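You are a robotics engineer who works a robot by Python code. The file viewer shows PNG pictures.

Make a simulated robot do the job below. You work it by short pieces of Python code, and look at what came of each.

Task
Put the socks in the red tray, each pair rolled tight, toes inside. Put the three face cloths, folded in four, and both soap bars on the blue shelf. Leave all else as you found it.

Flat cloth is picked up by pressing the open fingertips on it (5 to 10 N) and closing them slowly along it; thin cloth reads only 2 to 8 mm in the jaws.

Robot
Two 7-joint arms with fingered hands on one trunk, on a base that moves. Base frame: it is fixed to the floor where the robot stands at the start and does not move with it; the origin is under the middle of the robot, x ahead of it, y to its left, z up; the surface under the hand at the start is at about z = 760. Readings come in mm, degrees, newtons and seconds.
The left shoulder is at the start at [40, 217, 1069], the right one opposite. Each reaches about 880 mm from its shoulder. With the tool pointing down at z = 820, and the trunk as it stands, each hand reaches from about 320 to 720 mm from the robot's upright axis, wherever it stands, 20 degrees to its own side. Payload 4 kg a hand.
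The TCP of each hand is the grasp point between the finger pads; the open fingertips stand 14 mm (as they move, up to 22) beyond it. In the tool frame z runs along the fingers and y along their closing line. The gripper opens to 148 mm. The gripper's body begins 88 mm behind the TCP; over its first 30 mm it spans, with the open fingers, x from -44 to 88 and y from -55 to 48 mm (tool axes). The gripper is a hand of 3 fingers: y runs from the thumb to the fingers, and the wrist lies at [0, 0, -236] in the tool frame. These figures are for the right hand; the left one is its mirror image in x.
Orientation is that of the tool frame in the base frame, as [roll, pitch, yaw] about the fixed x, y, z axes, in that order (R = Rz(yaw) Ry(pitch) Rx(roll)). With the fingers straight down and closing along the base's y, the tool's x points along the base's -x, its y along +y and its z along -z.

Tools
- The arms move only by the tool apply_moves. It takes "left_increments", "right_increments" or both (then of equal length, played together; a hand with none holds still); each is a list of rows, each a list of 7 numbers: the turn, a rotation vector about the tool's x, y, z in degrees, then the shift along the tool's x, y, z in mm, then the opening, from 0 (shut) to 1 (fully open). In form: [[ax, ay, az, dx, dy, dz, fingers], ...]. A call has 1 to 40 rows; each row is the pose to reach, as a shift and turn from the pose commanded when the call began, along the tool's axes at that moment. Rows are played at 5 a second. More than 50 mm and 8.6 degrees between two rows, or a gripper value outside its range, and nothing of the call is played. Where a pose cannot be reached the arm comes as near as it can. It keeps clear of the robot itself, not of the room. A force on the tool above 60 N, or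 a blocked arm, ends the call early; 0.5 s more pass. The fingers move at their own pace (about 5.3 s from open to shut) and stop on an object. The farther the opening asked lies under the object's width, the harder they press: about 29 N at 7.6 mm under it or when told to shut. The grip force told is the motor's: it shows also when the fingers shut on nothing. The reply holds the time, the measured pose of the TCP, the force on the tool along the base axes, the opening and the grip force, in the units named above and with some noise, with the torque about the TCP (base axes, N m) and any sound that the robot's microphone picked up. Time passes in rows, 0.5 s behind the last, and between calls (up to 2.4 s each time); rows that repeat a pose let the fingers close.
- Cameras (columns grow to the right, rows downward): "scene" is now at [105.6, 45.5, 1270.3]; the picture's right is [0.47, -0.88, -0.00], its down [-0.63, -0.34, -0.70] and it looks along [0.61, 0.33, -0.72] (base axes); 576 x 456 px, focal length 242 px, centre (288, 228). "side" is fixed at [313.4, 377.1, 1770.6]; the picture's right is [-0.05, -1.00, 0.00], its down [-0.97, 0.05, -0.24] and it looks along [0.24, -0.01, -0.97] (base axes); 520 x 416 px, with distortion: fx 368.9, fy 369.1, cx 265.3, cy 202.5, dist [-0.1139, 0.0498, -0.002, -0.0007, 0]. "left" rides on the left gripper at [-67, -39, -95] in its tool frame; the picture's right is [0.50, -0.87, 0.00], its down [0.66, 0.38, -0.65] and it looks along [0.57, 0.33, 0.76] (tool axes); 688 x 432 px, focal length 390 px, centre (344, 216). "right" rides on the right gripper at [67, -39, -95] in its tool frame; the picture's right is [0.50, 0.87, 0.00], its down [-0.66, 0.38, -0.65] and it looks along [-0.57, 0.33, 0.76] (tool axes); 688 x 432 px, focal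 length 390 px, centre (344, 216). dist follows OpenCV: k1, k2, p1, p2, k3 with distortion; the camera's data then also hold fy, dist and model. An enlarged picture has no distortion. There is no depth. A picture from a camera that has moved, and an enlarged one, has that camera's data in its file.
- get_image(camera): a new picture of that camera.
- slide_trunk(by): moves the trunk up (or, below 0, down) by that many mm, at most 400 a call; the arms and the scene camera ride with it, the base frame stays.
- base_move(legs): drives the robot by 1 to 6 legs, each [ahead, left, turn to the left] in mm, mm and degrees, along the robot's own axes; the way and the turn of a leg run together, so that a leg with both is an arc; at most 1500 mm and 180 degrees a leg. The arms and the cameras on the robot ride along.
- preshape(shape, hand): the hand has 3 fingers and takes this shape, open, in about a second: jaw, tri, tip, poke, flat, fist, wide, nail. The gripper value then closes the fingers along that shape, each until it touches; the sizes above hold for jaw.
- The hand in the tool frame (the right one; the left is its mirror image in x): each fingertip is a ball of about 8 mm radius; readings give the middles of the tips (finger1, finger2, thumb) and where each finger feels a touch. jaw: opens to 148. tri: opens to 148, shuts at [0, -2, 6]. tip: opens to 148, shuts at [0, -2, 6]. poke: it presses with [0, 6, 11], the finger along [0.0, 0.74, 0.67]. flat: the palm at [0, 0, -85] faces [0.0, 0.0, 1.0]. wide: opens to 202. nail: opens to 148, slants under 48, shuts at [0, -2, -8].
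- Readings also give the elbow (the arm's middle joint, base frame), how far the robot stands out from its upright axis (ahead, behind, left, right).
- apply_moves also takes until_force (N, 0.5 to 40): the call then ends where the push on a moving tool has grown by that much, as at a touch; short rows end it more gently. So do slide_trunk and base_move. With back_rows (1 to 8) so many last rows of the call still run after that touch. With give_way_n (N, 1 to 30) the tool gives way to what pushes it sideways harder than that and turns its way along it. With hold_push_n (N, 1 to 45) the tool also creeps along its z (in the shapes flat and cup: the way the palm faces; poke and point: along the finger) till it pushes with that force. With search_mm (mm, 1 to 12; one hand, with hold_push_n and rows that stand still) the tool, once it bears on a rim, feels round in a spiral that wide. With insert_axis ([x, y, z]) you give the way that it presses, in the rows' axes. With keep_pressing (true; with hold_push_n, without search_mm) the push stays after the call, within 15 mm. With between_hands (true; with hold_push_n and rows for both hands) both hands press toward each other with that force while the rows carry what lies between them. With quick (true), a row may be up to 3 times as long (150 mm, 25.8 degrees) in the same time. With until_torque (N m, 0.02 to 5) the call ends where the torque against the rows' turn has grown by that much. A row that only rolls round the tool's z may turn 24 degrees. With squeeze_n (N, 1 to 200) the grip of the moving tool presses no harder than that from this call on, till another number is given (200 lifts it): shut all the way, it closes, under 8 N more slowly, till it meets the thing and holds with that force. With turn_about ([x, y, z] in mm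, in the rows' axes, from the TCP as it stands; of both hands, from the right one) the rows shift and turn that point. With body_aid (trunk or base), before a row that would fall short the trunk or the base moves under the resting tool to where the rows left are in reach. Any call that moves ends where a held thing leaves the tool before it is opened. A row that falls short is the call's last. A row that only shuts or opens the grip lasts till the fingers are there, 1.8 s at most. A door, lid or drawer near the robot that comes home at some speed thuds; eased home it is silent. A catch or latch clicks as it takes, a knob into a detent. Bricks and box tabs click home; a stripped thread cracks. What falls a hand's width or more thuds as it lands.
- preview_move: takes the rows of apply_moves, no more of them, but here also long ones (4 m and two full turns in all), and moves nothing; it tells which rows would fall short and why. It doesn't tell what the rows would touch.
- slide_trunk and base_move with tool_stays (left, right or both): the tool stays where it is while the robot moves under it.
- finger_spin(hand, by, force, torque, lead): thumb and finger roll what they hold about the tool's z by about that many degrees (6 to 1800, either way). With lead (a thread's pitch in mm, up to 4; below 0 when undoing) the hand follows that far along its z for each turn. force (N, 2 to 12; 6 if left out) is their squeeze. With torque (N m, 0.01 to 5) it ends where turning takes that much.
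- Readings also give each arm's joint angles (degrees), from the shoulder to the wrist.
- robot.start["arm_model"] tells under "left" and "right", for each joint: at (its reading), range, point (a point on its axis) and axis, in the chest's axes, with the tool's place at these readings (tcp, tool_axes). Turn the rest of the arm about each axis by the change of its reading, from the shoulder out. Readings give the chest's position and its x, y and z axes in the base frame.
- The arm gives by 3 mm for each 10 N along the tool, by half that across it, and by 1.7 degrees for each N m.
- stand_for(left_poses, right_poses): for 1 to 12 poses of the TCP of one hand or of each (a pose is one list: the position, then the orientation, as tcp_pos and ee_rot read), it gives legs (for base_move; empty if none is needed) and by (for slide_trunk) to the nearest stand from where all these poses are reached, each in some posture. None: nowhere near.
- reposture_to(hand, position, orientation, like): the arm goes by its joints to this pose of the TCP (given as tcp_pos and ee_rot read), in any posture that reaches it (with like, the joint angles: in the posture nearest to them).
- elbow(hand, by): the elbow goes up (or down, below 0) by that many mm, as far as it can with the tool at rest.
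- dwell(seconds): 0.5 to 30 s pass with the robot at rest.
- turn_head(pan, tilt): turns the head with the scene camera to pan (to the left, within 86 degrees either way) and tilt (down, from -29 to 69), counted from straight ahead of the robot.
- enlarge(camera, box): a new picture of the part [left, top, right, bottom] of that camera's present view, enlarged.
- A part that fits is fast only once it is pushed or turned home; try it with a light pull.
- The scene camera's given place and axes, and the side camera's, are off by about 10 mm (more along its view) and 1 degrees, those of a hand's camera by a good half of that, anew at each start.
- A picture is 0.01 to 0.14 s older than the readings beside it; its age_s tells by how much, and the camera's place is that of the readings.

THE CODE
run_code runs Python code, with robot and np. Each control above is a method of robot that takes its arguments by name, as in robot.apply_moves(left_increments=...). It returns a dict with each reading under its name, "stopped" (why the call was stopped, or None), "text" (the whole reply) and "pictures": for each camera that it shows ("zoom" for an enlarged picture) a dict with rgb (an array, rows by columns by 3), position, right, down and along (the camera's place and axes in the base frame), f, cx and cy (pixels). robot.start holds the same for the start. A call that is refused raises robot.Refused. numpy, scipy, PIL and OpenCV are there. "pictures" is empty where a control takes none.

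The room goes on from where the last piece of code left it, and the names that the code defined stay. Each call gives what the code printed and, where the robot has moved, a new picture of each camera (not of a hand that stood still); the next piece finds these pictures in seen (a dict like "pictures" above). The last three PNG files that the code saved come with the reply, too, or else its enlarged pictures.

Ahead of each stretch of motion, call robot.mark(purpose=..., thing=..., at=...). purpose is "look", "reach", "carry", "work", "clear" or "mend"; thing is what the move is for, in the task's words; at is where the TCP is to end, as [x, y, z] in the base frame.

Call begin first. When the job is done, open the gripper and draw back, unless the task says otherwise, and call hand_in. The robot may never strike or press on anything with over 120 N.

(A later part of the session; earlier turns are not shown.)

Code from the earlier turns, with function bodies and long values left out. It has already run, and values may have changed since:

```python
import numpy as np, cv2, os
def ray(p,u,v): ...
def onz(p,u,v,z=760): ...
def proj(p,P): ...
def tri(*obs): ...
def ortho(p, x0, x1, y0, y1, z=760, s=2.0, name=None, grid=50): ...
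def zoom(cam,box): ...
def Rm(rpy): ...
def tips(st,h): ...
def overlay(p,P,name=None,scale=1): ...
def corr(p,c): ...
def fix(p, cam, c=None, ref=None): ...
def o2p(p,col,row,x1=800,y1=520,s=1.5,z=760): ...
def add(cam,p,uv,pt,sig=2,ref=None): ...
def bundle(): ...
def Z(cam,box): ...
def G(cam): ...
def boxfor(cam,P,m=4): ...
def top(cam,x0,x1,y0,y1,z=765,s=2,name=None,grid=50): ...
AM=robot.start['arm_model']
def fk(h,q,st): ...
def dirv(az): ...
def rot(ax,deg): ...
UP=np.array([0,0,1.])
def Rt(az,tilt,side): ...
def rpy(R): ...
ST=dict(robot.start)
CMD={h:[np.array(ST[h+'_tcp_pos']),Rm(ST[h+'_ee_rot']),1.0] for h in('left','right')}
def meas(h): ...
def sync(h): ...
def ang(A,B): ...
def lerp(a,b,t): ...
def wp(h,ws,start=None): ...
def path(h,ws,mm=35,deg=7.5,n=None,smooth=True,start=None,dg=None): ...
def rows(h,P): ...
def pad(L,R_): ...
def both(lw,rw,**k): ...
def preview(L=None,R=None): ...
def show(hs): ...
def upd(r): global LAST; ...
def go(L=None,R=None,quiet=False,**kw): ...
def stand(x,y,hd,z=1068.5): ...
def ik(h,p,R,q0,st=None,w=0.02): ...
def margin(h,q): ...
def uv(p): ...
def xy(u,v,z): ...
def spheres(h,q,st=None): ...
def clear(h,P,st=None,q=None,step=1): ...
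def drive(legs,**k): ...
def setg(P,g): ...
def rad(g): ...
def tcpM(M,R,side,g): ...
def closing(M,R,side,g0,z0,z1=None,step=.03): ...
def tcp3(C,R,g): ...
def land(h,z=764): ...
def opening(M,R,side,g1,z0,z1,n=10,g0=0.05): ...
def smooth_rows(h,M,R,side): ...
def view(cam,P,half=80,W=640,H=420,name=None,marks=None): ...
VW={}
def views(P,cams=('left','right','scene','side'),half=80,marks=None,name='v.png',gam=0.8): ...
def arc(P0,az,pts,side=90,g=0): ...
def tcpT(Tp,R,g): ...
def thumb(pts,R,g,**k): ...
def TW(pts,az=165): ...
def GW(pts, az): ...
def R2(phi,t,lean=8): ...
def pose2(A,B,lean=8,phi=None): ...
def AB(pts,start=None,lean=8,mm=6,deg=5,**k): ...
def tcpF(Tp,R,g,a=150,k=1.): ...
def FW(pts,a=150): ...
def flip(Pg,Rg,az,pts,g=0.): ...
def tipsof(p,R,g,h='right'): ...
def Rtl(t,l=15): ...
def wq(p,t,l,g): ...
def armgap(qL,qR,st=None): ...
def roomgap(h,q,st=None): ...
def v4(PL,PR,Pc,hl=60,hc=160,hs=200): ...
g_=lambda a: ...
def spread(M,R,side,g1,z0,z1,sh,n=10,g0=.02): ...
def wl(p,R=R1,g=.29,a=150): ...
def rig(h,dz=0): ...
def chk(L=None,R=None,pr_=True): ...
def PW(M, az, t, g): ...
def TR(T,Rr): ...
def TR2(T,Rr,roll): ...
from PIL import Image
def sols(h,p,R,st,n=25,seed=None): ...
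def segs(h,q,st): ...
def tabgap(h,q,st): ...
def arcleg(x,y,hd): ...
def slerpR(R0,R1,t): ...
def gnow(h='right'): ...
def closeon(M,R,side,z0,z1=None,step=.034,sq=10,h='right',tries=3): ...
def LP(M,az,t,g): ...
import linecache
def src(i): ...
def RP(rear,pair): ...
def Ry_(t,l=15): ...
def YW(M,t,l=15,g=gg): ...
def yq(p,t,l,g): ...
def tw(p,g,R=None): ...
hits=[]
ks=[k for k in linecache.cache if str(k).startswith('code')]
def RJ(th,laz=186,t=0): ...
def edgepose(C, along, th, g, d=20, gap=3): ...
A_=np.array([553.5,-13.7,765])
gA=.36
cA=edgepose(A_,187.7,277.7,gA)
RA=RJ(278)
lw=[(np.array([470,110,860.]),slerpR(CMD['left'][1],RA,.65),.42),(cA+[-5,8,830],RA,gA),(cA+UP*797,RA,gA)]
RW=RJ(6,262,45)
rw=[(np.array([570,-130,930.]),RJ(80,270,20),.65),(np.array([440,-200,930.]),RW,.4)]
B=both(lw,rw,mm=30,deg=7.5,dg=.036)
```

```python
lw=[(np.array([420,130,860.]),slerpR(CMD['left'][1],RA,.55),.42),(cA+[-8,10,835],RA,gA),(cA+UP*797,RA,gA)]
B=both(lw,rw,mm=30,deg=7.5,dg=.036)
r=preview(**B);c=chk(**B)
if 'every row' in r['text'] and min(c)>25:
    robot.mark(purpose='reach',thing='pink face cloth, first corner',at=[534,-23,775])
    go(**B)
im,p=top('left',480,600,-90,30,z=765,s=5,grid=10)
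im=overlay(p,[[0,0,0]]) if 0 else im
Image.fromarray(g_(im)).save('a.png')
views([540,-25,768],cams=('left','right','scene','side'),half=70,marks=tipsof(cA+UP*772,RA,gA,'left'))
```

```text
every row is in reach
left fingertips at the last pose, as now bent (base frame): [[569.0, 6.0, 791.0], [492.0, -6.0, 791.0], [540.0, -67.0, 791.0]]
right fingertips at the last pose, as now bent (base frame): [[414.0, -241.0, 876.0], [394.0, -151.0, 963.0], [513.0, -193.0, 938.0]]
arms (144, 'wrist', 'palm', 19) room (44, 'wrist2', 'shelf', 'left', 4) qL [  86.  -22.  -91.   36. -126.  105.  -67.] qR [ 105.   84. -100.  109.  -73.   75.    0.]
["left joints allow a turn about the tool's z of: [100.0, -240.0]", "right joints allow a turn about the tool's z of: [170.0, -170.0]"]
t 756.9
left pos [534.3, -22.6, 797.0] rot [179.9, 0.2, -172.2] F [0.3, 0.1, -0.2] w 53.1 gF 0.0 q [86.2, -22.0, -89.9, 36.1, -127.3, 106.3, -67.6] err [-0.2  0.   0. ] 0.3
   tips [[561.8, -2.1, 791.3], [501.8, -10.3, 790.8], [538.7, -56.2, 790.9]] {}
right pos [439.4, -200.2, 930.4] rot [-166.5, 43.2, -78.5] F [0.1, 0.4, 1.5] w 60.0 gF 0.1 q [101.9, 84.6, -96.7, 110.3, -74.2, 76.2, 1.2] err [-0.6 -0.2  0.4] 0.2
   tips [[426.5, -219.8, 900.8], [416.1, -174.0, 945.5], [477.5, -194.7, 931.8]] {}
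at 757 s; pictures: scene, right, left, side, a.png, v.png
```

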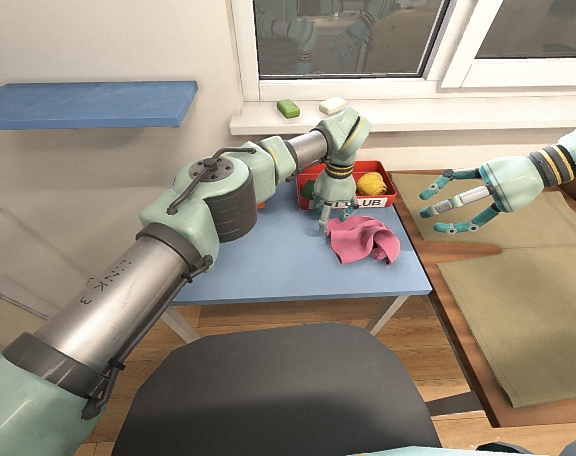

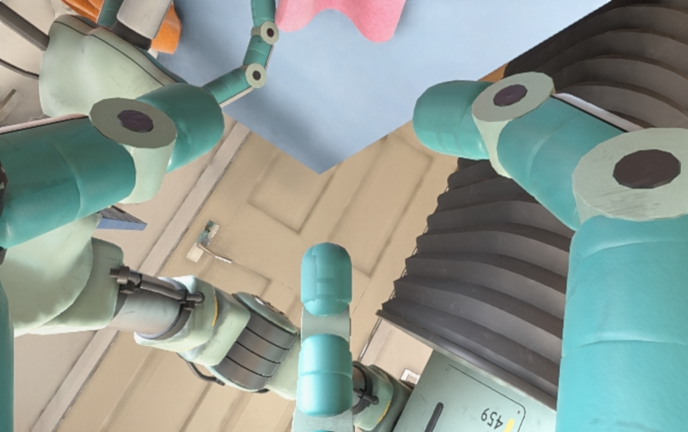

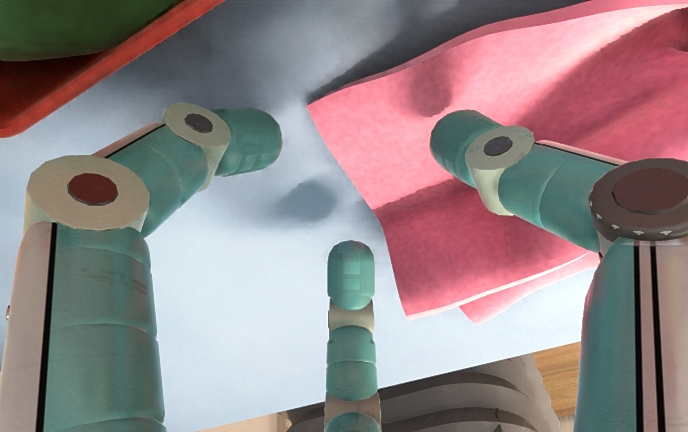

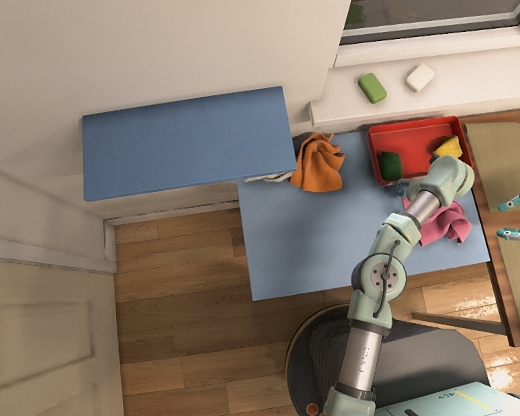

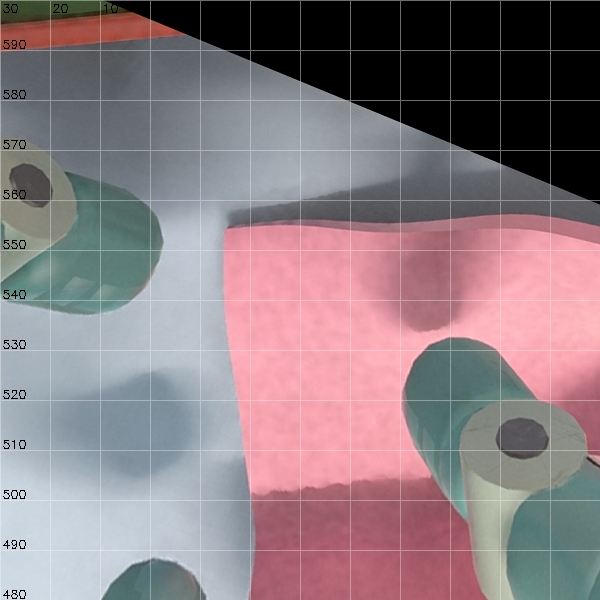

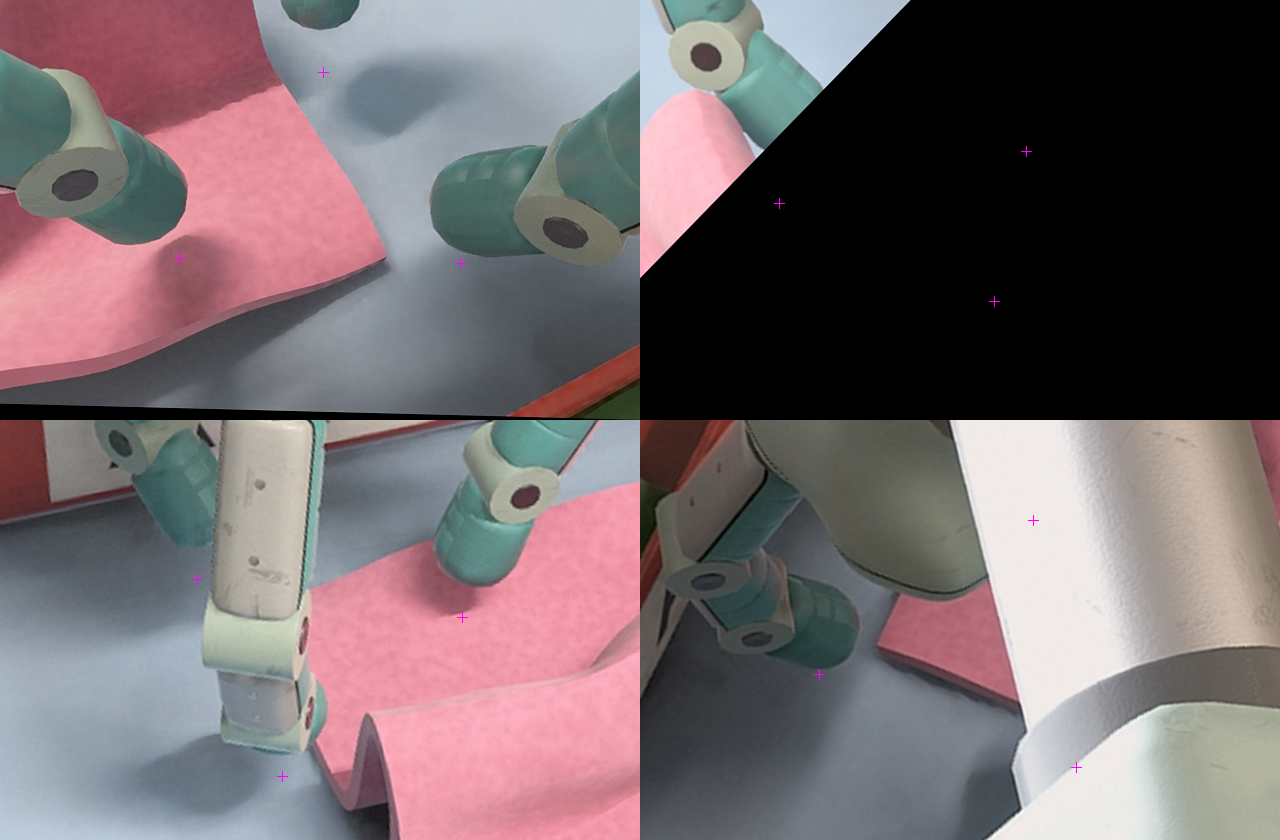

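```python
def press(h,c,R,g,z1=772.5,f=6):
    k='L' if h=='left' else 'R'
    P=path(h,[(np.array([c[0],c[1],z1]),R,g)],mm=5,dg=.036)
    r=go(**{k:P},until_force=f,quiet=True);CMD[h][2]=g;show([h]);return r
def shut(h,sq=10,step=.035,p=None,R=None,**kw):
    k='L' if h=='left' else 'R'
    p=CMD[h][0].copy() if p is None else p;R=CMD[h][1].copy() if R is None else R
    for t_ in range(3):
        g0=gnow(h);P=[[p,R,g] for g in np.arange(g0-step,.07,-step)]+[[p,R,0.]]*3
        r=go(**{k:P},quiet=True,squeeze_n=sq,**kw)
        if not r['stopped']: break
    CMD[h][2]=0.;show([h]);return r
robot.mark(purpose='reach',thing='pink face cloth, first corner',at=[535,-23,774])
press('left',cA+[1,0,0],RA,gA)
pz=CMD['left'][0].copy();print(pz)
views([540,-25,768],cams=('left','scene'),half=60,name='a.png')
```

```text
STOPPED stopped in row 5 (left hand): the force on the tool changed by as much as was asked; the commanded pose now lies on the row's line, as far along as the tool got off: []
left pos [535.1, -22.6, 777.2] rot [-179.8, 0.2, -172.3] F [0.1, -0.3, 2.0] w 53.4 gF 0.0 q [84.2, -22.4, -90.4, 34.4, -127.3, 104.0, -67.7] err [ 0.  -0.   0.6] 0.0
   tips [[562.6, -2.1, 771.4], [502.7, -10.3, 770.9], [540.0, -56.3, 771.4]] {}
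[535.08617728 -22.55589685 776.60020083]
at 759 s; pictures: scene, left, side, a.png
```

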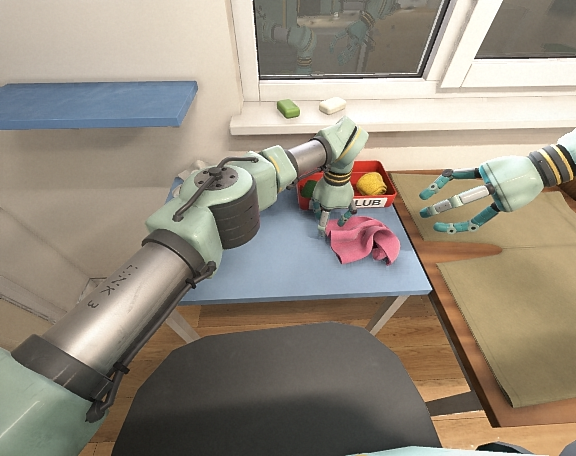

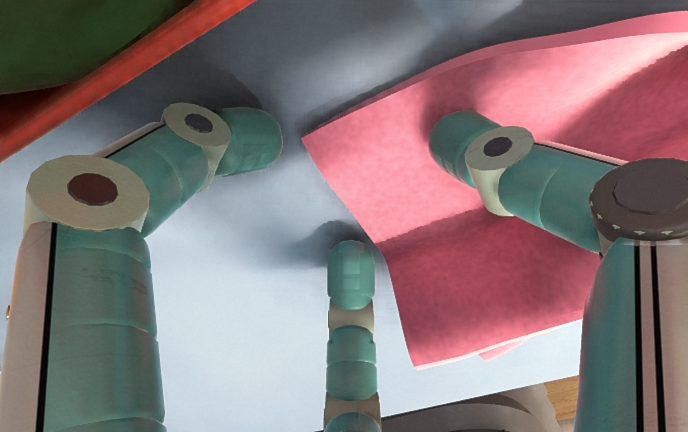

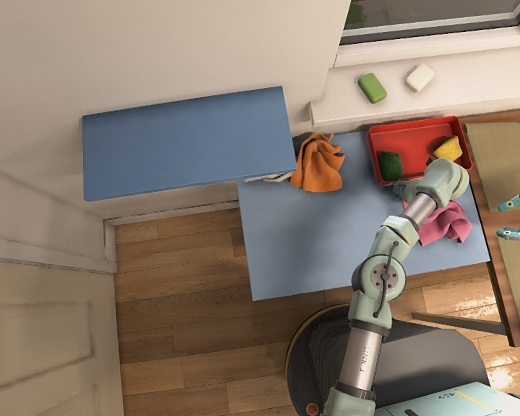

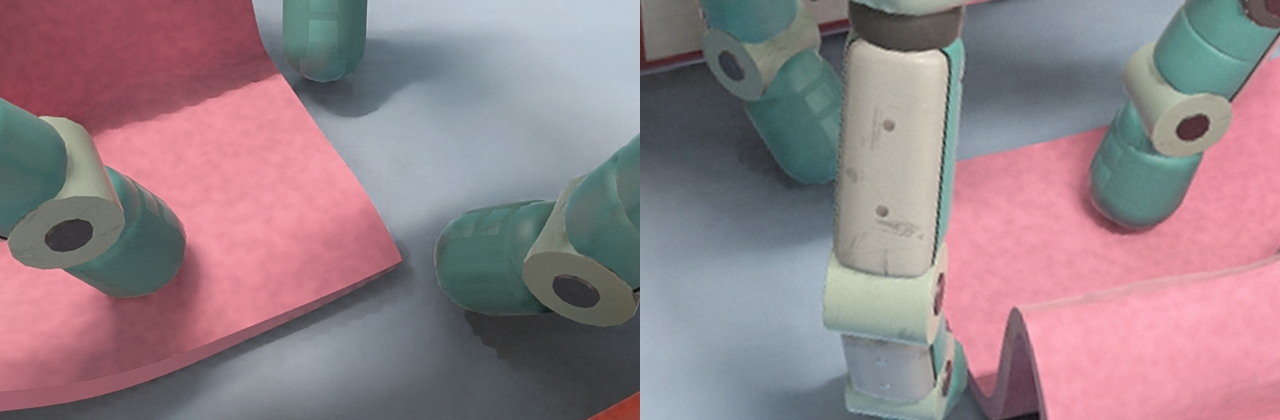

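```python
r=shut('left',p=np.array([535.1,-22.6,775.2]))
views([535,-25,772],cams=('left','scene'),half=60,name='a.png')
```

```text
left pos [535.2, -22.3, 776.4] rot [-180.0, 0.2, -172.3] F [0.2, -0.2, 2.1] w 18.6 gF 9.8 q [84.1, -22.6, -90.6, 34.2, -127.4, 104.0, -67.8] err [0.1 0.3 1.2] 0.2
   tips [[542.8, -16.3, 773.4], [524.2, -17.8, 773.0], [537.1, -36.2, 772.3]] {}
at 762 s; pictures: scene, left, side, a.png
```

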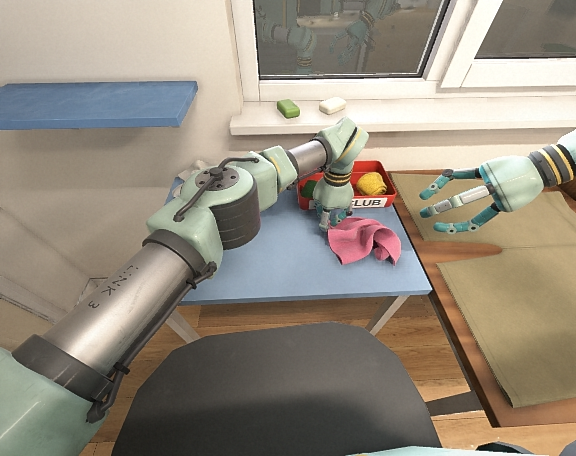

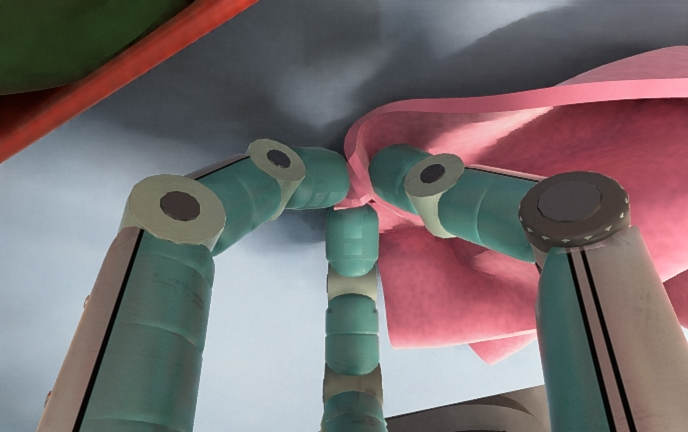

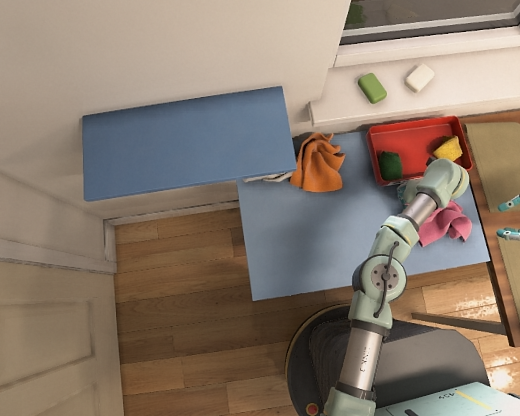

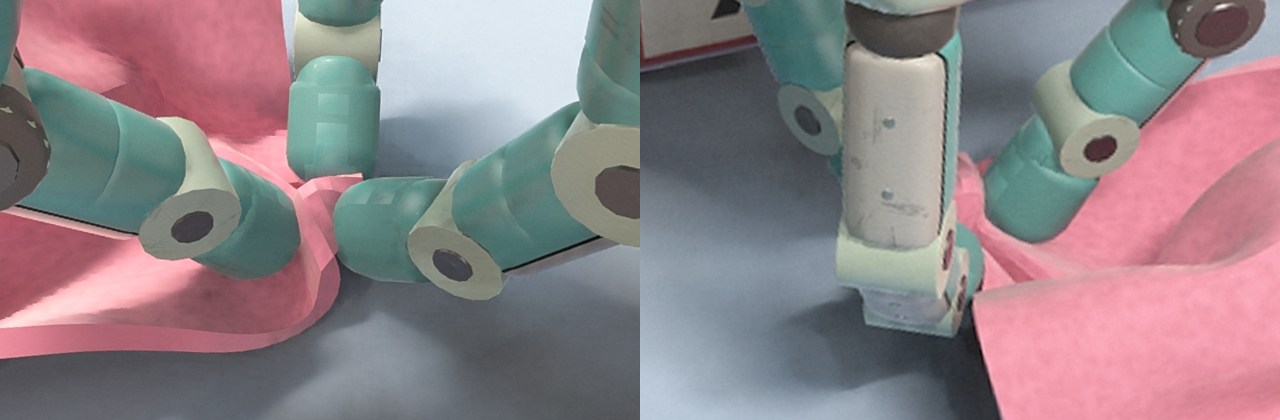

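```python
RH=RJ(6,110,40)
lw=[(np.array([525,-10,850.]),RJ(285,120,4),0),(np.array([480,50,1000.]),RJ(325,115,20),0),(np.array([440,100,1150.]),RH,0)]
P=path('left',lw,mm=24,deg=6)
print(len(P));r=preview(L=P);c=chk(L=P)
if 'every row' in r['text'] and min(c)>25:
    robot.mark(purpose='work',thing='pink face cloth',at=[440,100,1150])
    r=go(L=P)
views([440,80,960],cams=('left','right','scene','side'),half=260)
```

```text
18
every row is in reach
left fingertips at the last pose, as now bent (base frame): [[436.0, 103.0, 1142.0], [435.0, 88.0, 1154.0], [455.0, 98.0, 1150.0]]
arms (166, 'wrist', 'palm', 0) room (97, 'palm', 'table', 'left', 0) qL [  93.   15.  -40.   93. -128.  125.   35.] qR [102.  85. -97. 110. -74.  76.   1.]
["left joints allow a turn about the tool's z of: [210.0, -160.0]"]
t 765.9
left pos [439.6, 98.1, 1151.0] rot [-169.1, -38.2, -87.4] F [-0.9, 0.8, 0.6] w 17.7 gF 9.7 q [94.0, 13.8, -39.9, 92.9, -128.5, 126.0, 35.5] err [-0.4 -1.9  1. ] 0.7
   tips [[436.9, 103.9, 1141.9], [435.1, 88.6, 1153.0], [453.1, 97.4, 1149.6]] {}
at 772 s; pictures: scene, left, side, v.png
```

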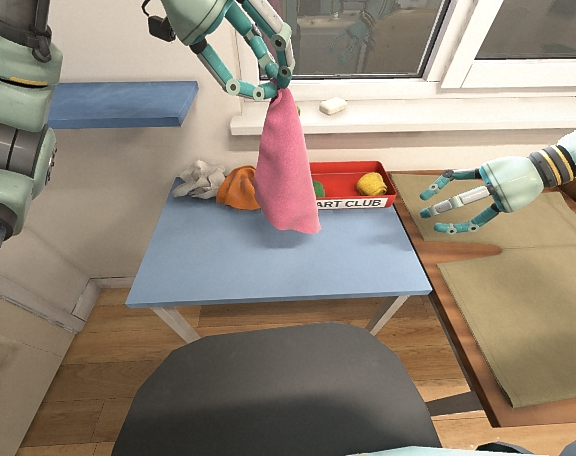

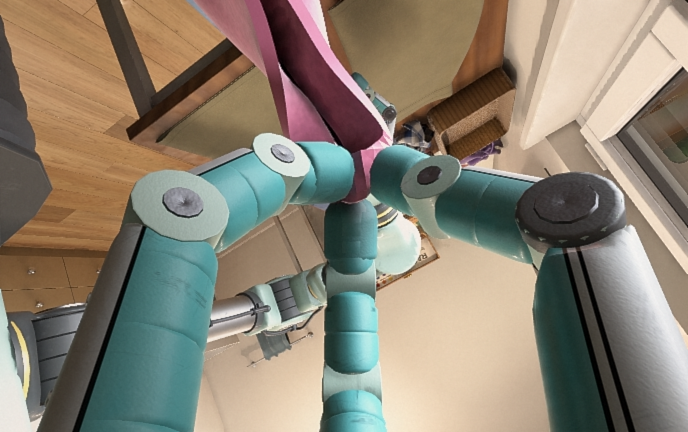

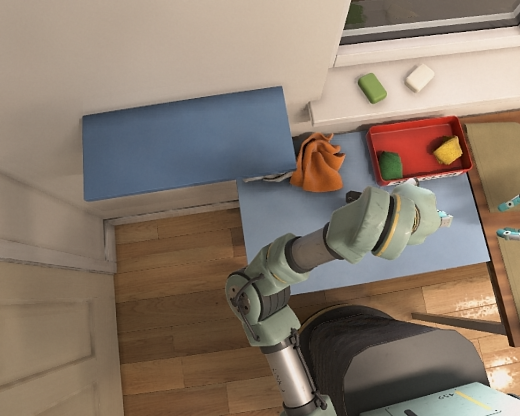

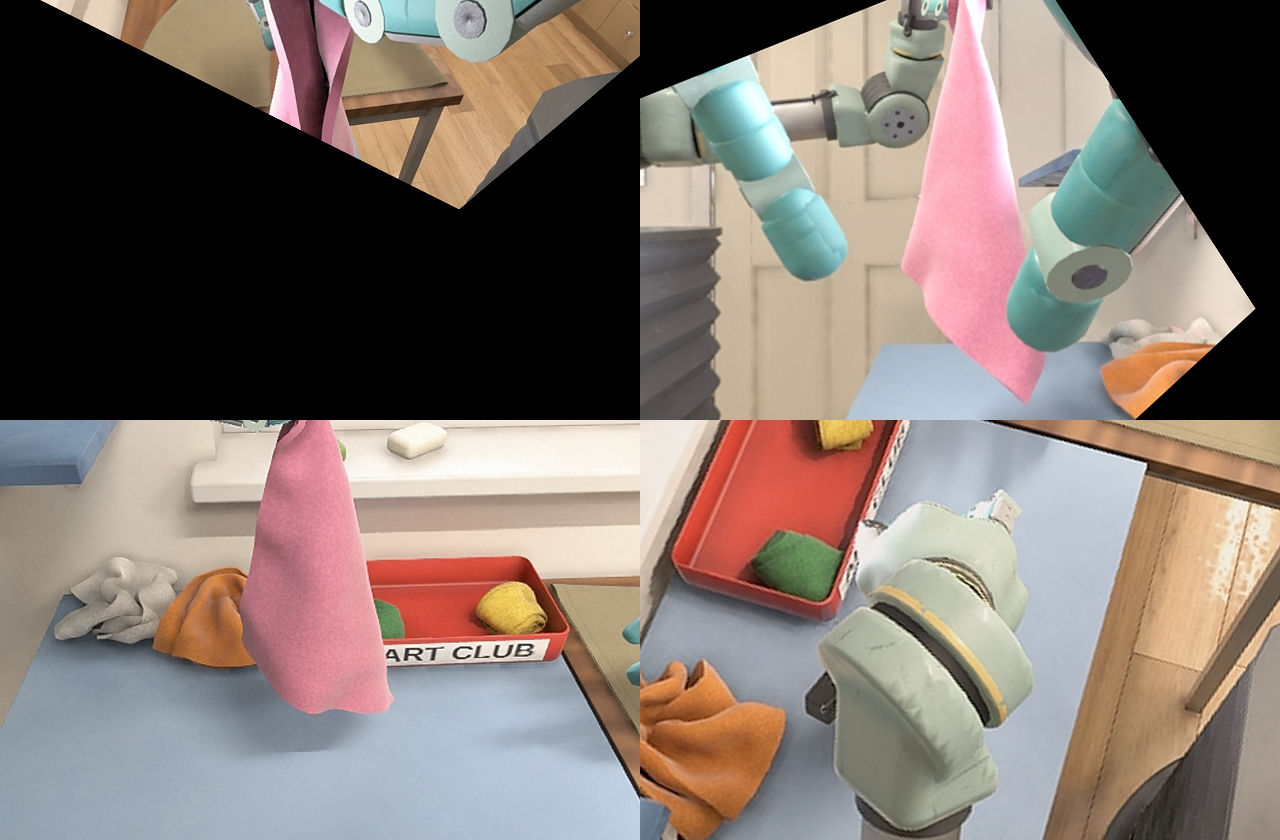

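```python
def big(P,cams,half,W=700,H=900,name='v.png',marks=None,gam=.9):
    ims=[]
    for c in cams:
        VW[c]=view(c,P,half,W,H);im=VW[c]['rgb'] if marks is None else overlay(VW[c],marks)
        ims.append((255*(im/255.)**gam).astype(np.uint8))
    Image.fromarray(np.hstack(ims)).save(name)
big([440,90,960],('scene','right'),170)
Image.fromarray(g_(Z('left',[150,0,480,207])['rgb'])).save('a.png')
```

```text
at 772 s; pictures: v.png, a.png
```

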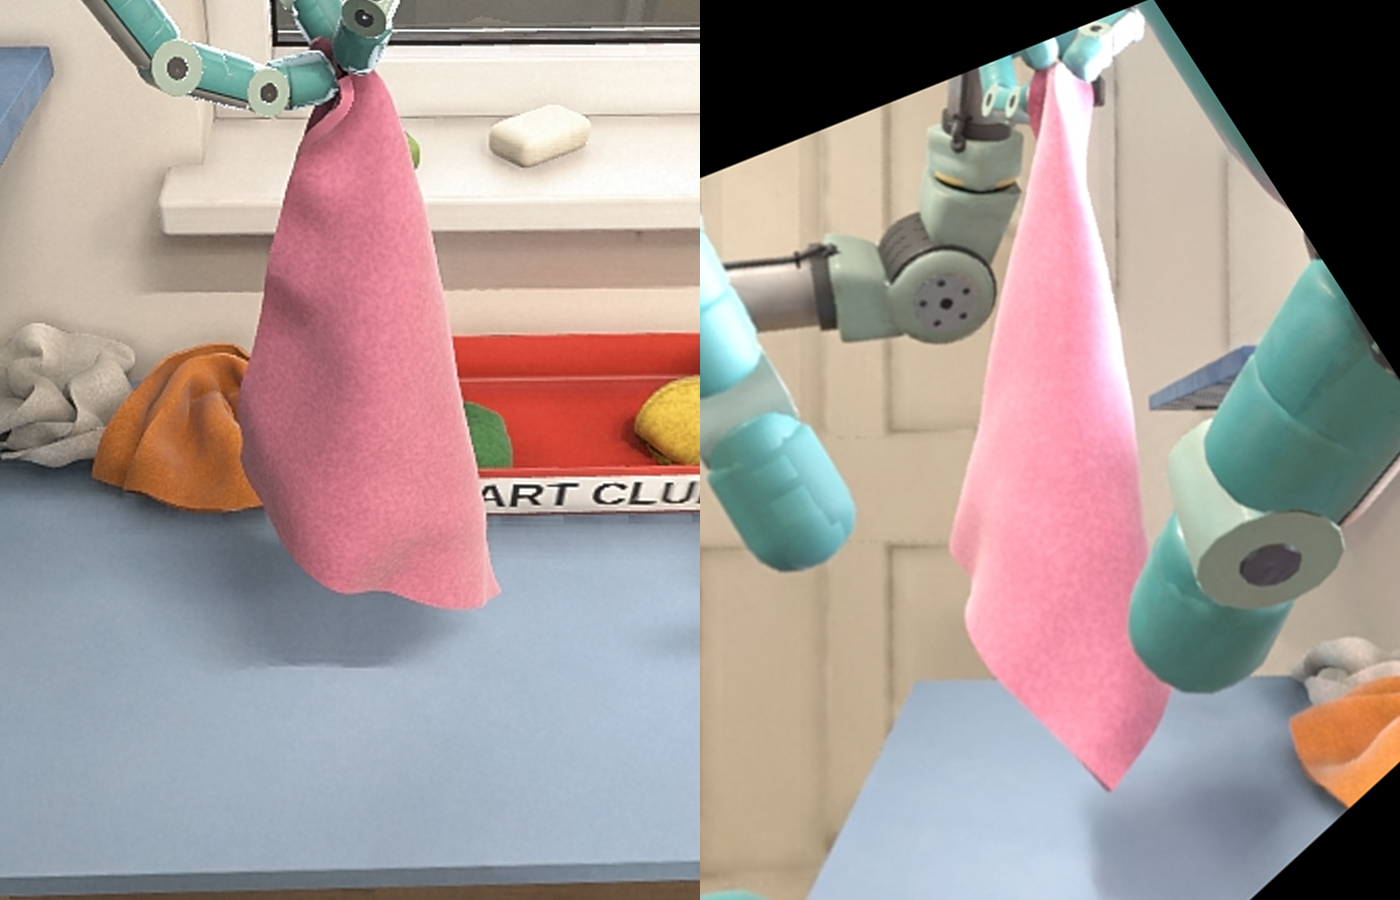

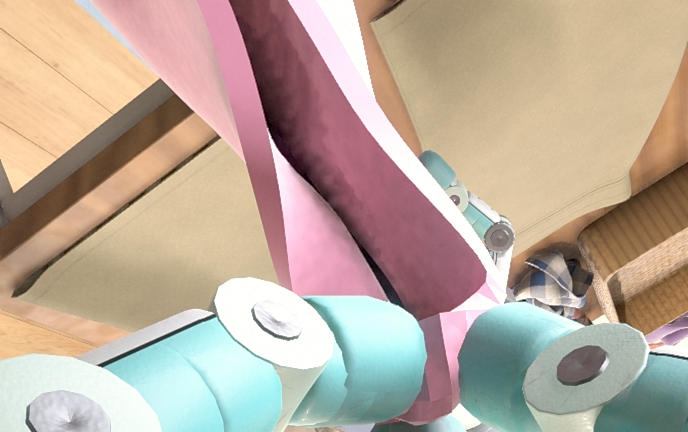

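```python
RH2=RJ(136,110,30)
P=path('left',[(np.array([440,100,1150.]),RJ(71,110,35),0),(np.array([440,100,1150.]),RH2,0)],mm=24,deg=7.5)
print(len(P));r=preview(L=P);c=chk(L=P)
if 'every row' in r['text'] and min(c)>25:
    robot.mark(purpose='work',thing='pink face cloth',at=[440,100,1150])
    r=go(L=P)
big([440,90,960],('scene','right'),170)
```

```text
18
every row is in reach
left fingertips at the last pose, as now bent (base frame): [[435.0, 89.0, 1151.0], [450.0, 99.0, 1149.0], [432.0, 104.0, 1141.0]]
arms (387, 'palm', 'palm', 16) room (99, '', '', 'left', 0) qL [  94.    5.  -34.   86. -161.  159.  138.] qR [102.  85. -97. 110. -74.  76.   1.]
["left joints allow a turn about the tool's z of: [340.0, -30.0]"]
t 776.2
left pos [439.8, 98.8, 1151.2] rot [153.0, 12.5, 43.3] F [-0.1, 0.8, 0.2] w 14.8 gF 10.0 q [98.8, 9.6, -42.7, 85.7, -138.6, 140.6, 154.4] err [-0.2 -1.2  1.2] 0.5
   tips [[433.8, 88.2, 1151.8], [446.4, 99.2, 1150.2], [433.4, 102.6, 1142.9]] {}
at 776 s; pictures: scene, left, side, v.png
```

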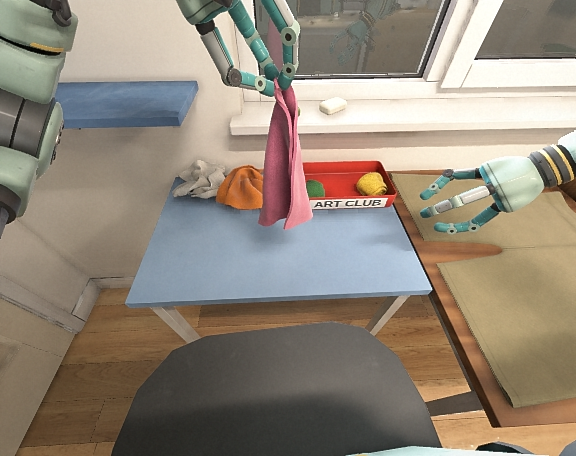

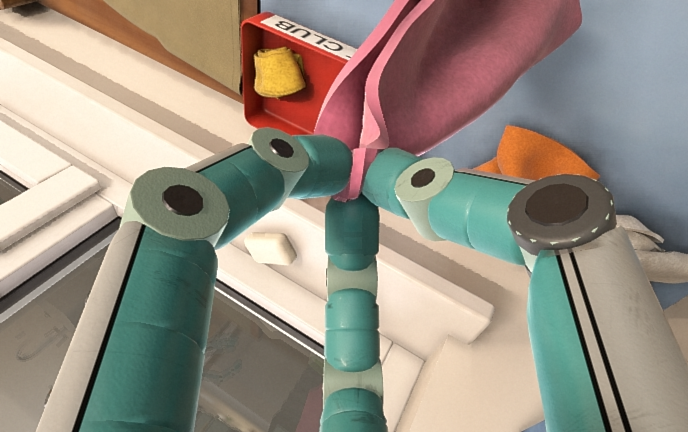

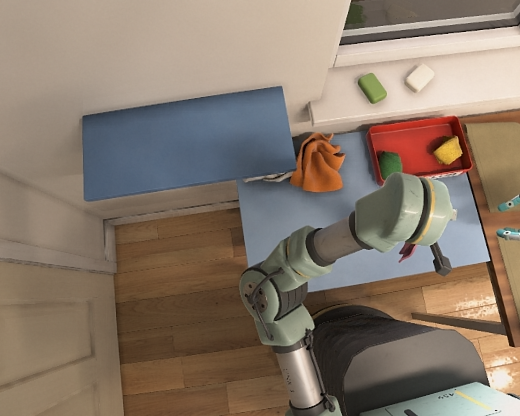

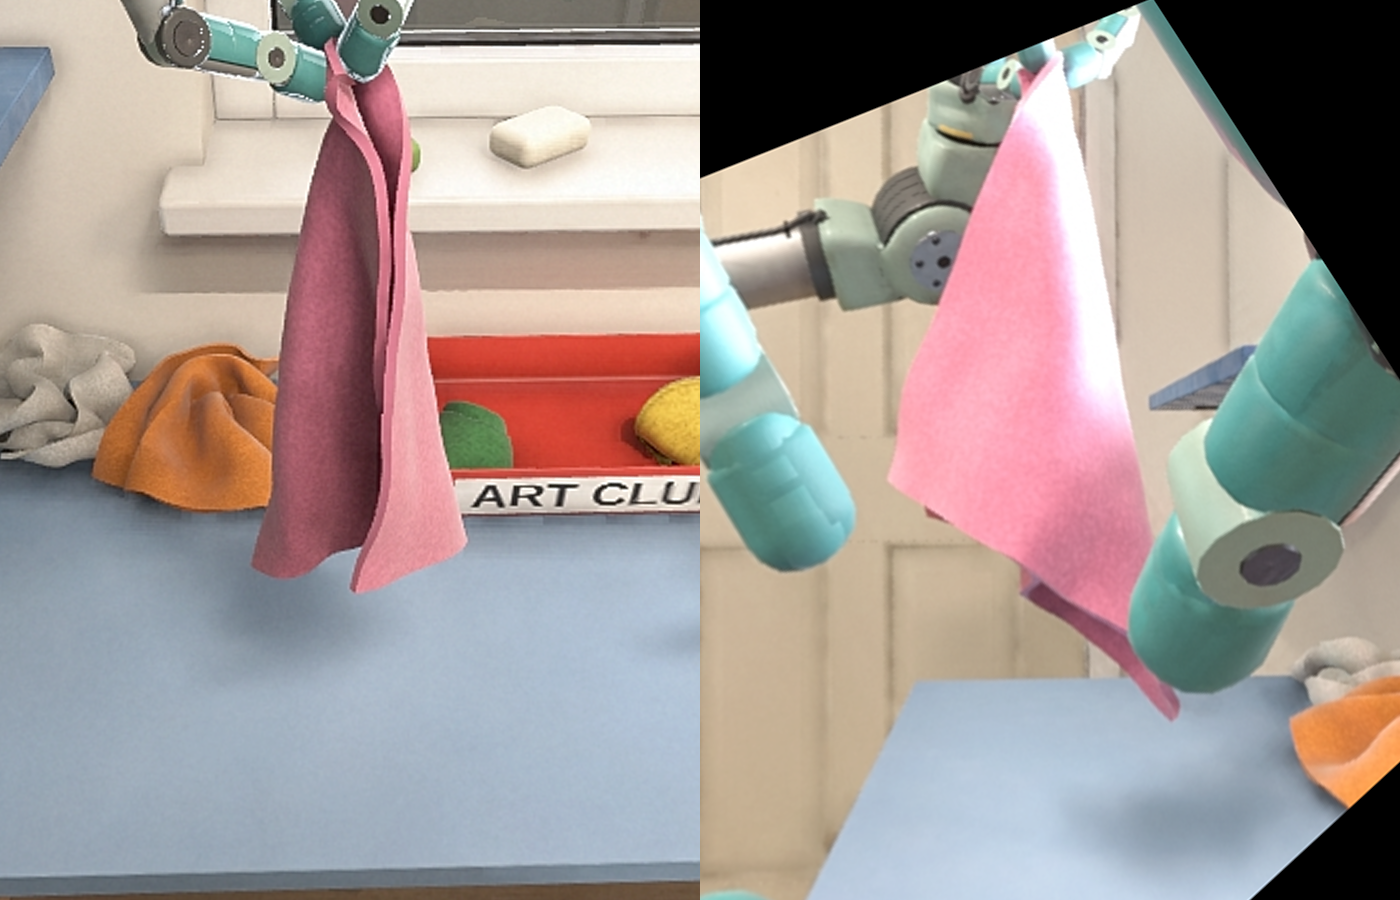

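```python
print(tri((VW['scene'],356,590),(VW['right'],190,481)))
sc0,rr0=VW['scene'],VW['right']
Bc=tri((VW['scene'],356,590),(VW['right'],190,481))[0]
views(Bc+[15,10,10],cams=('left','right','scene','side'),half=70)
print(sc0['position'],rr0['position'])
```

```text
(array([364. ,  81. , 945.5]), [0.8, 0.8])
[  99.69372902   61.9199311  1264.23914893] [ 470.09634987 -308.84934446  957.32242073]
at 776 s; pictures: v.png
```

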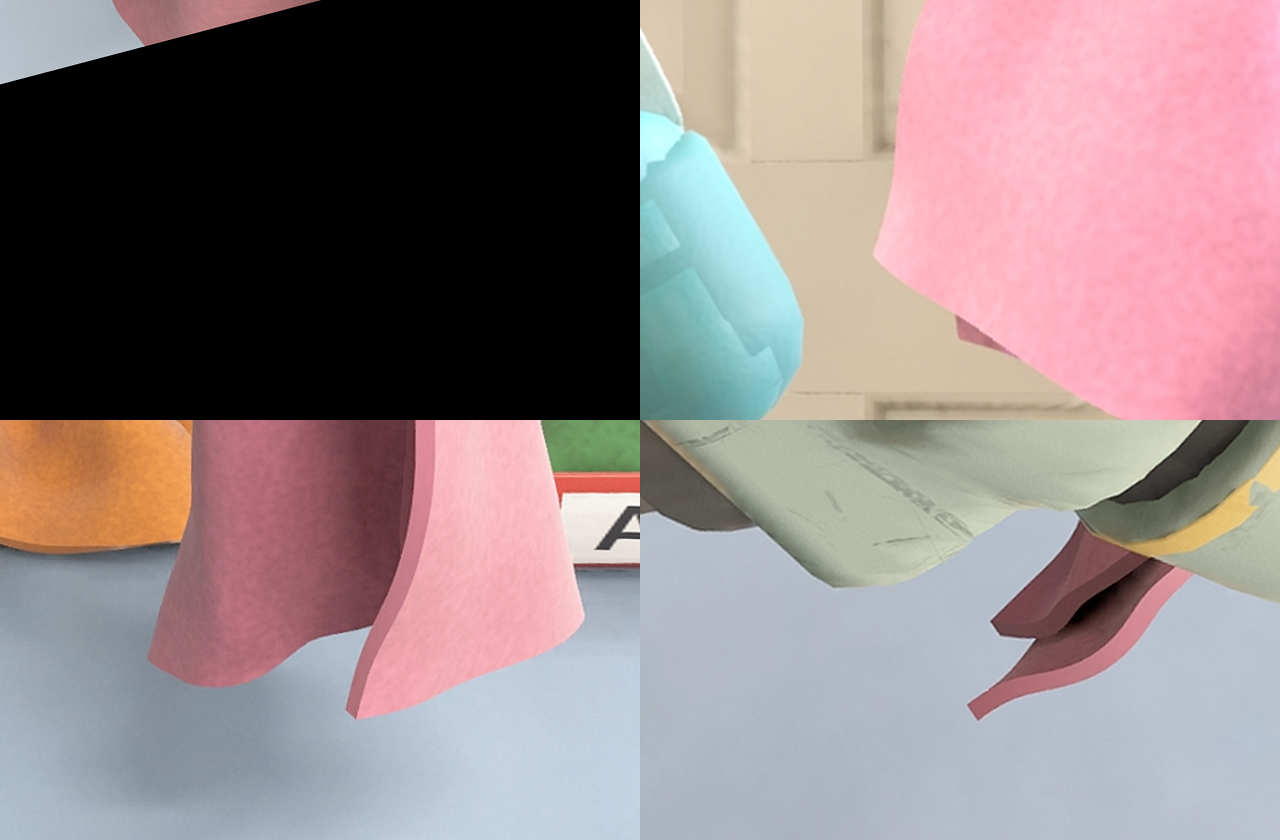

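```python
print('D',tri((VW['right'],320,339),(VW['side'],352,203)))
print('B',tri((VW['right'],234,255),(VW['side'],333,291),(VW['scene'],353,295)))
qR0=np.array(ST['right_joint angles']);qL0=np.array(ST['left_joint angles'])
for dx,dy in((0,0),(50,-20),(70,-50)):
  for th in (276,96):
    for laz,t in((190,45),(205,50),(190,65),(210,65)):
        R=RJ(th+laz-186,laz,t);p=Bc+[10+dx,dy,10]
        q0=qR0.copy();q0[6]=90 if th==276 else -90
        q,e=ik('right',p,R,q0)
        print(dx,dy,th,laz,t,q.round(),round(e,1),round(margin('right',q)),armgap(qL0,q),fk('right',q,ST)[2][3].round() if 0 else '')
```

```text
D (array([383.3,  74. , 928.6]), [0.4, 0.4])
B (array([362.4,  82.4, 946.2]), [0.6, 0.4, 0.8])
0 0 276 190 45 [ 110.   12.  -94.  143. -160.  131.  171.] 1.4 1 (55, 'cam', 'wrist2') 
0 0 276 205 50 [ 113.   18.  -98.  143. -153.  110.  168.] 25.9 1 (46, 'cam', 'wrist2') 
0 0 276 190 65 [ 116.    7. -100.  143. -163.  134.  171.] 46.9 1 (69, 'cam', 'wrist2') 
0 0 276 210 65 [ 115.   14. -105.  143. -163.  111.  171.] 60.6 1 (57, 'cam', 'wrist2') 
0 0 96 190 45 [ 116.   12. -100.  143. -153.  120.    1.] 1.4 1 (52, 'cam', 'wrist2') 
0 0 96 205 50 [ 113.   18.  -98.  143. -153.  110.  -12.] 25.9 1 (46, 'cam', 'wrist2') 
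0 0 96 190 65 [ 126.   -9. -118.  143. -163.  127.   22.] 26.2 1 (43, 'cam', 'fore') 
0 0 96 210 65 [ 118.   12. -108.  143. -163.  109.   -4.] 60.5 1 (60, 'cam', 'wrist2') 
50 -20 276 190 45 [ 113.   21. -101.  139. -156.  115.  171.] 0.0 1 (38, 'cam', 'wrist2') 
50 -20 276 205 50 [ 106.   30.  -96.  143. -162.  108.  157.] 9.4 1 (74, 'cam', 'wrist2') 
50 -20 276 190 65 [ 117.   17. -106.  141. -163.  120.  171.] 43.3 1 (49, 'cam', 'wrist2') 
50 -20 276 210 65 [ 118.   31. -113.  143. -163.   85.  171.] 43.3 1 (84, 'cam', 'wrist2') 
50 -20 96 190 45 [ 113.   21. -101.  139. -156.  115.   -9.] 0.0 5 (38, 'cam', 'wrist2') 
50 -20 96 205 50 [ 106.   30.  -96.  143. -162.  108.  -23.] 9.3 1 (74, 'cam', 'wrist2') 
50 -20 96 190 65 [ 133.   -4. -132.  143. -163.  104.   34.] 18.8 1 (64, 'cam', 'fore') 
50 -20 96 210 65 [ 124.   28. -121.  143. -163.   81.   -0.] 43.1 1 (78, 'cam', 'wrist2') 
70 -50 276 190 45 [ 111.   29. -100.  140. -157.  113.  165.] 0.0 4 (57, 'cam', 'wrist2') 
70 -50 276 205 50 [ 103.   38.  -94.  143. -161.  103.  151.] 7.7 1 (102, 'cam', 'wrist2') 
70 -50 276 190 65 [ 118.   25. -109.  143. -163.  112.  171.] 42.2 1 (62, 'cam', 'wrist2') 
70 -50 276 210 65 [ 107.   45. -104.  143. -163.   81.  157.] 39.0 1 (137, 'cam', 'wrist2') 
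70 -50 96 190 45 [ 111.   29. -100.  140. -157.  113.  -15.] 0.0 4 (57, 'cam', 'wrist2') 
70 -50 96 205 50 [ 111.   37. -103.  143. -158.   96.  -21.] 7.7 1 (97, 'cam', 'wrist2') 
70 -50 96 190 65 [ 138.   -4. -142.  143. -163.   90.   43.] 24.2 1 (76, 'cam', 'fore') 
70 -50 96 210 65 [ 107.   45. -104.  143. -163.   81.  -23.] 39.0 1 (112, 'palm', 'cam')
at 776 s; pictures: none, as the robot has not moved
```

```python
pL=np.array(ST['left_tcp_pos']);RL=meas('left')[1]
for b in((-110,60,6),(-110,100,6),(-130,100,6),(-110,100,16)):
    st2=stand(*b,z=ST['chest position'][2])
    qL,eL=ik('left',pL,RL,qL0,st2);print(b,'L',qL.round(),round(eL,1))
    for th,laz,t in((276,195,45),(276,210,45),(96,195,45),(96,210,45),(96,200,60)):
        R=RJ(th+(laz-186)*.3,laz,t);p=Bc+[10,0,10]
        q0=qR0.copy();q0[6]=90 if th==276 else -90
        q,e=ik('right',p,R,q0,st2)
        print('   ',th,laz,t,q.round(),round(e,1),round(margin('right',q)),armgap(qL,q))
print(AM['right']['range'],ST['chest position'])
```

```text
(-110, 60, 6) L [ 101.    8.  -47.   67. -140.  135.  144.] 0.0
    276 195 45 [ 107.   22.  -97.  133. -157.  108.  167.] 0.0 5 (69, 'cam', 'wrist2')
    276 210 45 [ 100.   31.  -90.  134. -154.   97.  161.] 0.0 10 (90, 'cam', 'wrist2')
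    96 195 45 [ 110.   22. -100.  133. -155.  104.  -10.] 0.0 9 (67, 'cam', 'wrist2')
    96 210 45 [ 100.   31.  -90.  134. -154.   97.  -19.] 0.0 10 (90, 'cam', 'wrist2')
    96 200 60 [ 135.    6. -134.  140. -163.   78.   37.] 14.5 1 (100, 'cam', 'cam')
(-110, 100, 6) L [ 102.    3.  -47.   64. -141.  134.  147.] 0.0
    276 195 45 [ 106.   29.  -96.  137. -157.  107.  164.] 0.0 7 (70, 'cam', 'wrist2')
    276 210 45 [  99.   38.  -89.  138. -153.   95.  158.] 0.0 6 (92, 'cam', 'wrist2')
    96 195 45 [ 106.   29.  -96.  137. -157.  107.  -16.] 0.0 7 (70, 'cam', 'wrist2')
    96 210 45 [ 100.   38.  -89.  138. -152.   95.  -21.] 0.0 6 (91, 'cam', 'wrist2')
    96 200 60 [ 132.   19. -130.  143. -163.   81.   25.] 20.3 1 (95, 'cam', 'cam')
(-130, 100, 6) L [ 103.    2.  -48.   57. -141.  132.  142.] 0.0
    276 195 45 [ 106.   30.  -96.  134. -157.  104.  161.] 0.0 7 (72, 'cam', 'wrist2')
    276 210 45 [  99.   39.  -89.  134. -151.   92.  156.] 0.0 10 (93, 'cam', 'wrist2')
    96 195 45 [ 106.   30.  -96.  134. -157.  104.  -19.] 0.0 7 (72, 'cam', 'wrist2')
    96 210 45 [ 101.   39.  -92.  134. -150.   89.  -21.] 0.2 10 (92, 'cam', 'wrist2')
    96 200 60 [ 129.   22. -130.  139. -163.   78.   21.] 19.0 1 (96, 'cam', 'cam')
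(-110, 100, 16) L [ 105.  -10.  -47.   49. -139.  129.  139.] 0.0
    276 195 45 [ 110.   39.  -99.  143. -156.  112.  166.] 6.6 1 (58, 'cam', 'wrist2')
    276 210 45 [ 102.   49.  -89.  143. -150.   99.  159.] 8.3 1 (79, 'cam', 'wrist2')
    96 195 45 [ 110.   39.  -99.  143. -156.  112.  -14.] 6.6 1 (58, 'cam', 'wrist2')
    96 210 45 [ 102.   49.  -89.  143. -150.   99.  -21.] 8.3 1 (79, 'cam', 'wrist2')
    96 200 60 [ 115.   37. -110.  143. -163.  105.   -5.] 41.4 1 (64, 'cam', 'wrist2')
[[-66.0, 170.0], [-23.0, 147.0], [-147.0, 147.0], [2.0, 144.0], [-164.0, 164.0], [-164.0, 164.0], [-172.0, 172.0]] [-26.4, 51.4, 1068.1]
at 776 s; pictures: none, as the robot has not moved
```

```python
def curve3(pa,A,pb,Bp):
    Bp=np.array(Bp,float);S=np.vstack([np.linspace(a,b,40) for a,b in zip(Bp[:-1],Bp[1:])]);out=[]
    for u,v in A:
        o,d=ray(pa,u,v);best=None
        for s_ in S:
            o2,d2=ray(pb,*s_);n=np.cross(d,d2);e=abs((o2-o)@n)/np.linalg.norm(n)
            if best is None or e<best[0]:best=(e,s_)
        out.append(tri((pa,u,v),(pb,*best[1])))
    return out
for o in curve3(VW['right'],[(270,285),(320,315),(370,350),(430,385)],VW['scene'],[(357,297),(400,290),(450,266),(520,245),(570,222),(583,200)]):print('BC',o)
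for o in curve3(VW['right'],[(246,205),(254,150),(258,90),(270,30)],VW['scene'],[(357,297),(370,240),(395,190),(420,135),(433,70),(435,0)]):print('BA',o)
```

```text
BC (array([373.2,  69.7, 940. ]), [0.0, 0.0])
BC (array([387.2,  55. , 934.8]), [0.0, 0.0])
BC (array([400. ,  41.5, 929. ]), [0.0, 0.0])
BC (array([413. ,  32.8, 923.5]), [0.0, 0.0])
BA (array([365.3,  79.7, 956.6]), [0.0, 0.0])
BA (array([367.9,  76.5, 968.3]), [0.0, 0.0])
BA (array([369.9,  72.3, 980.8]), [0.1, 0.1])
BA (array([373.3,  69.3, 993.1]), [0.0, 0.0])
at 776 s; pictures: none, as the robot has not moved
```

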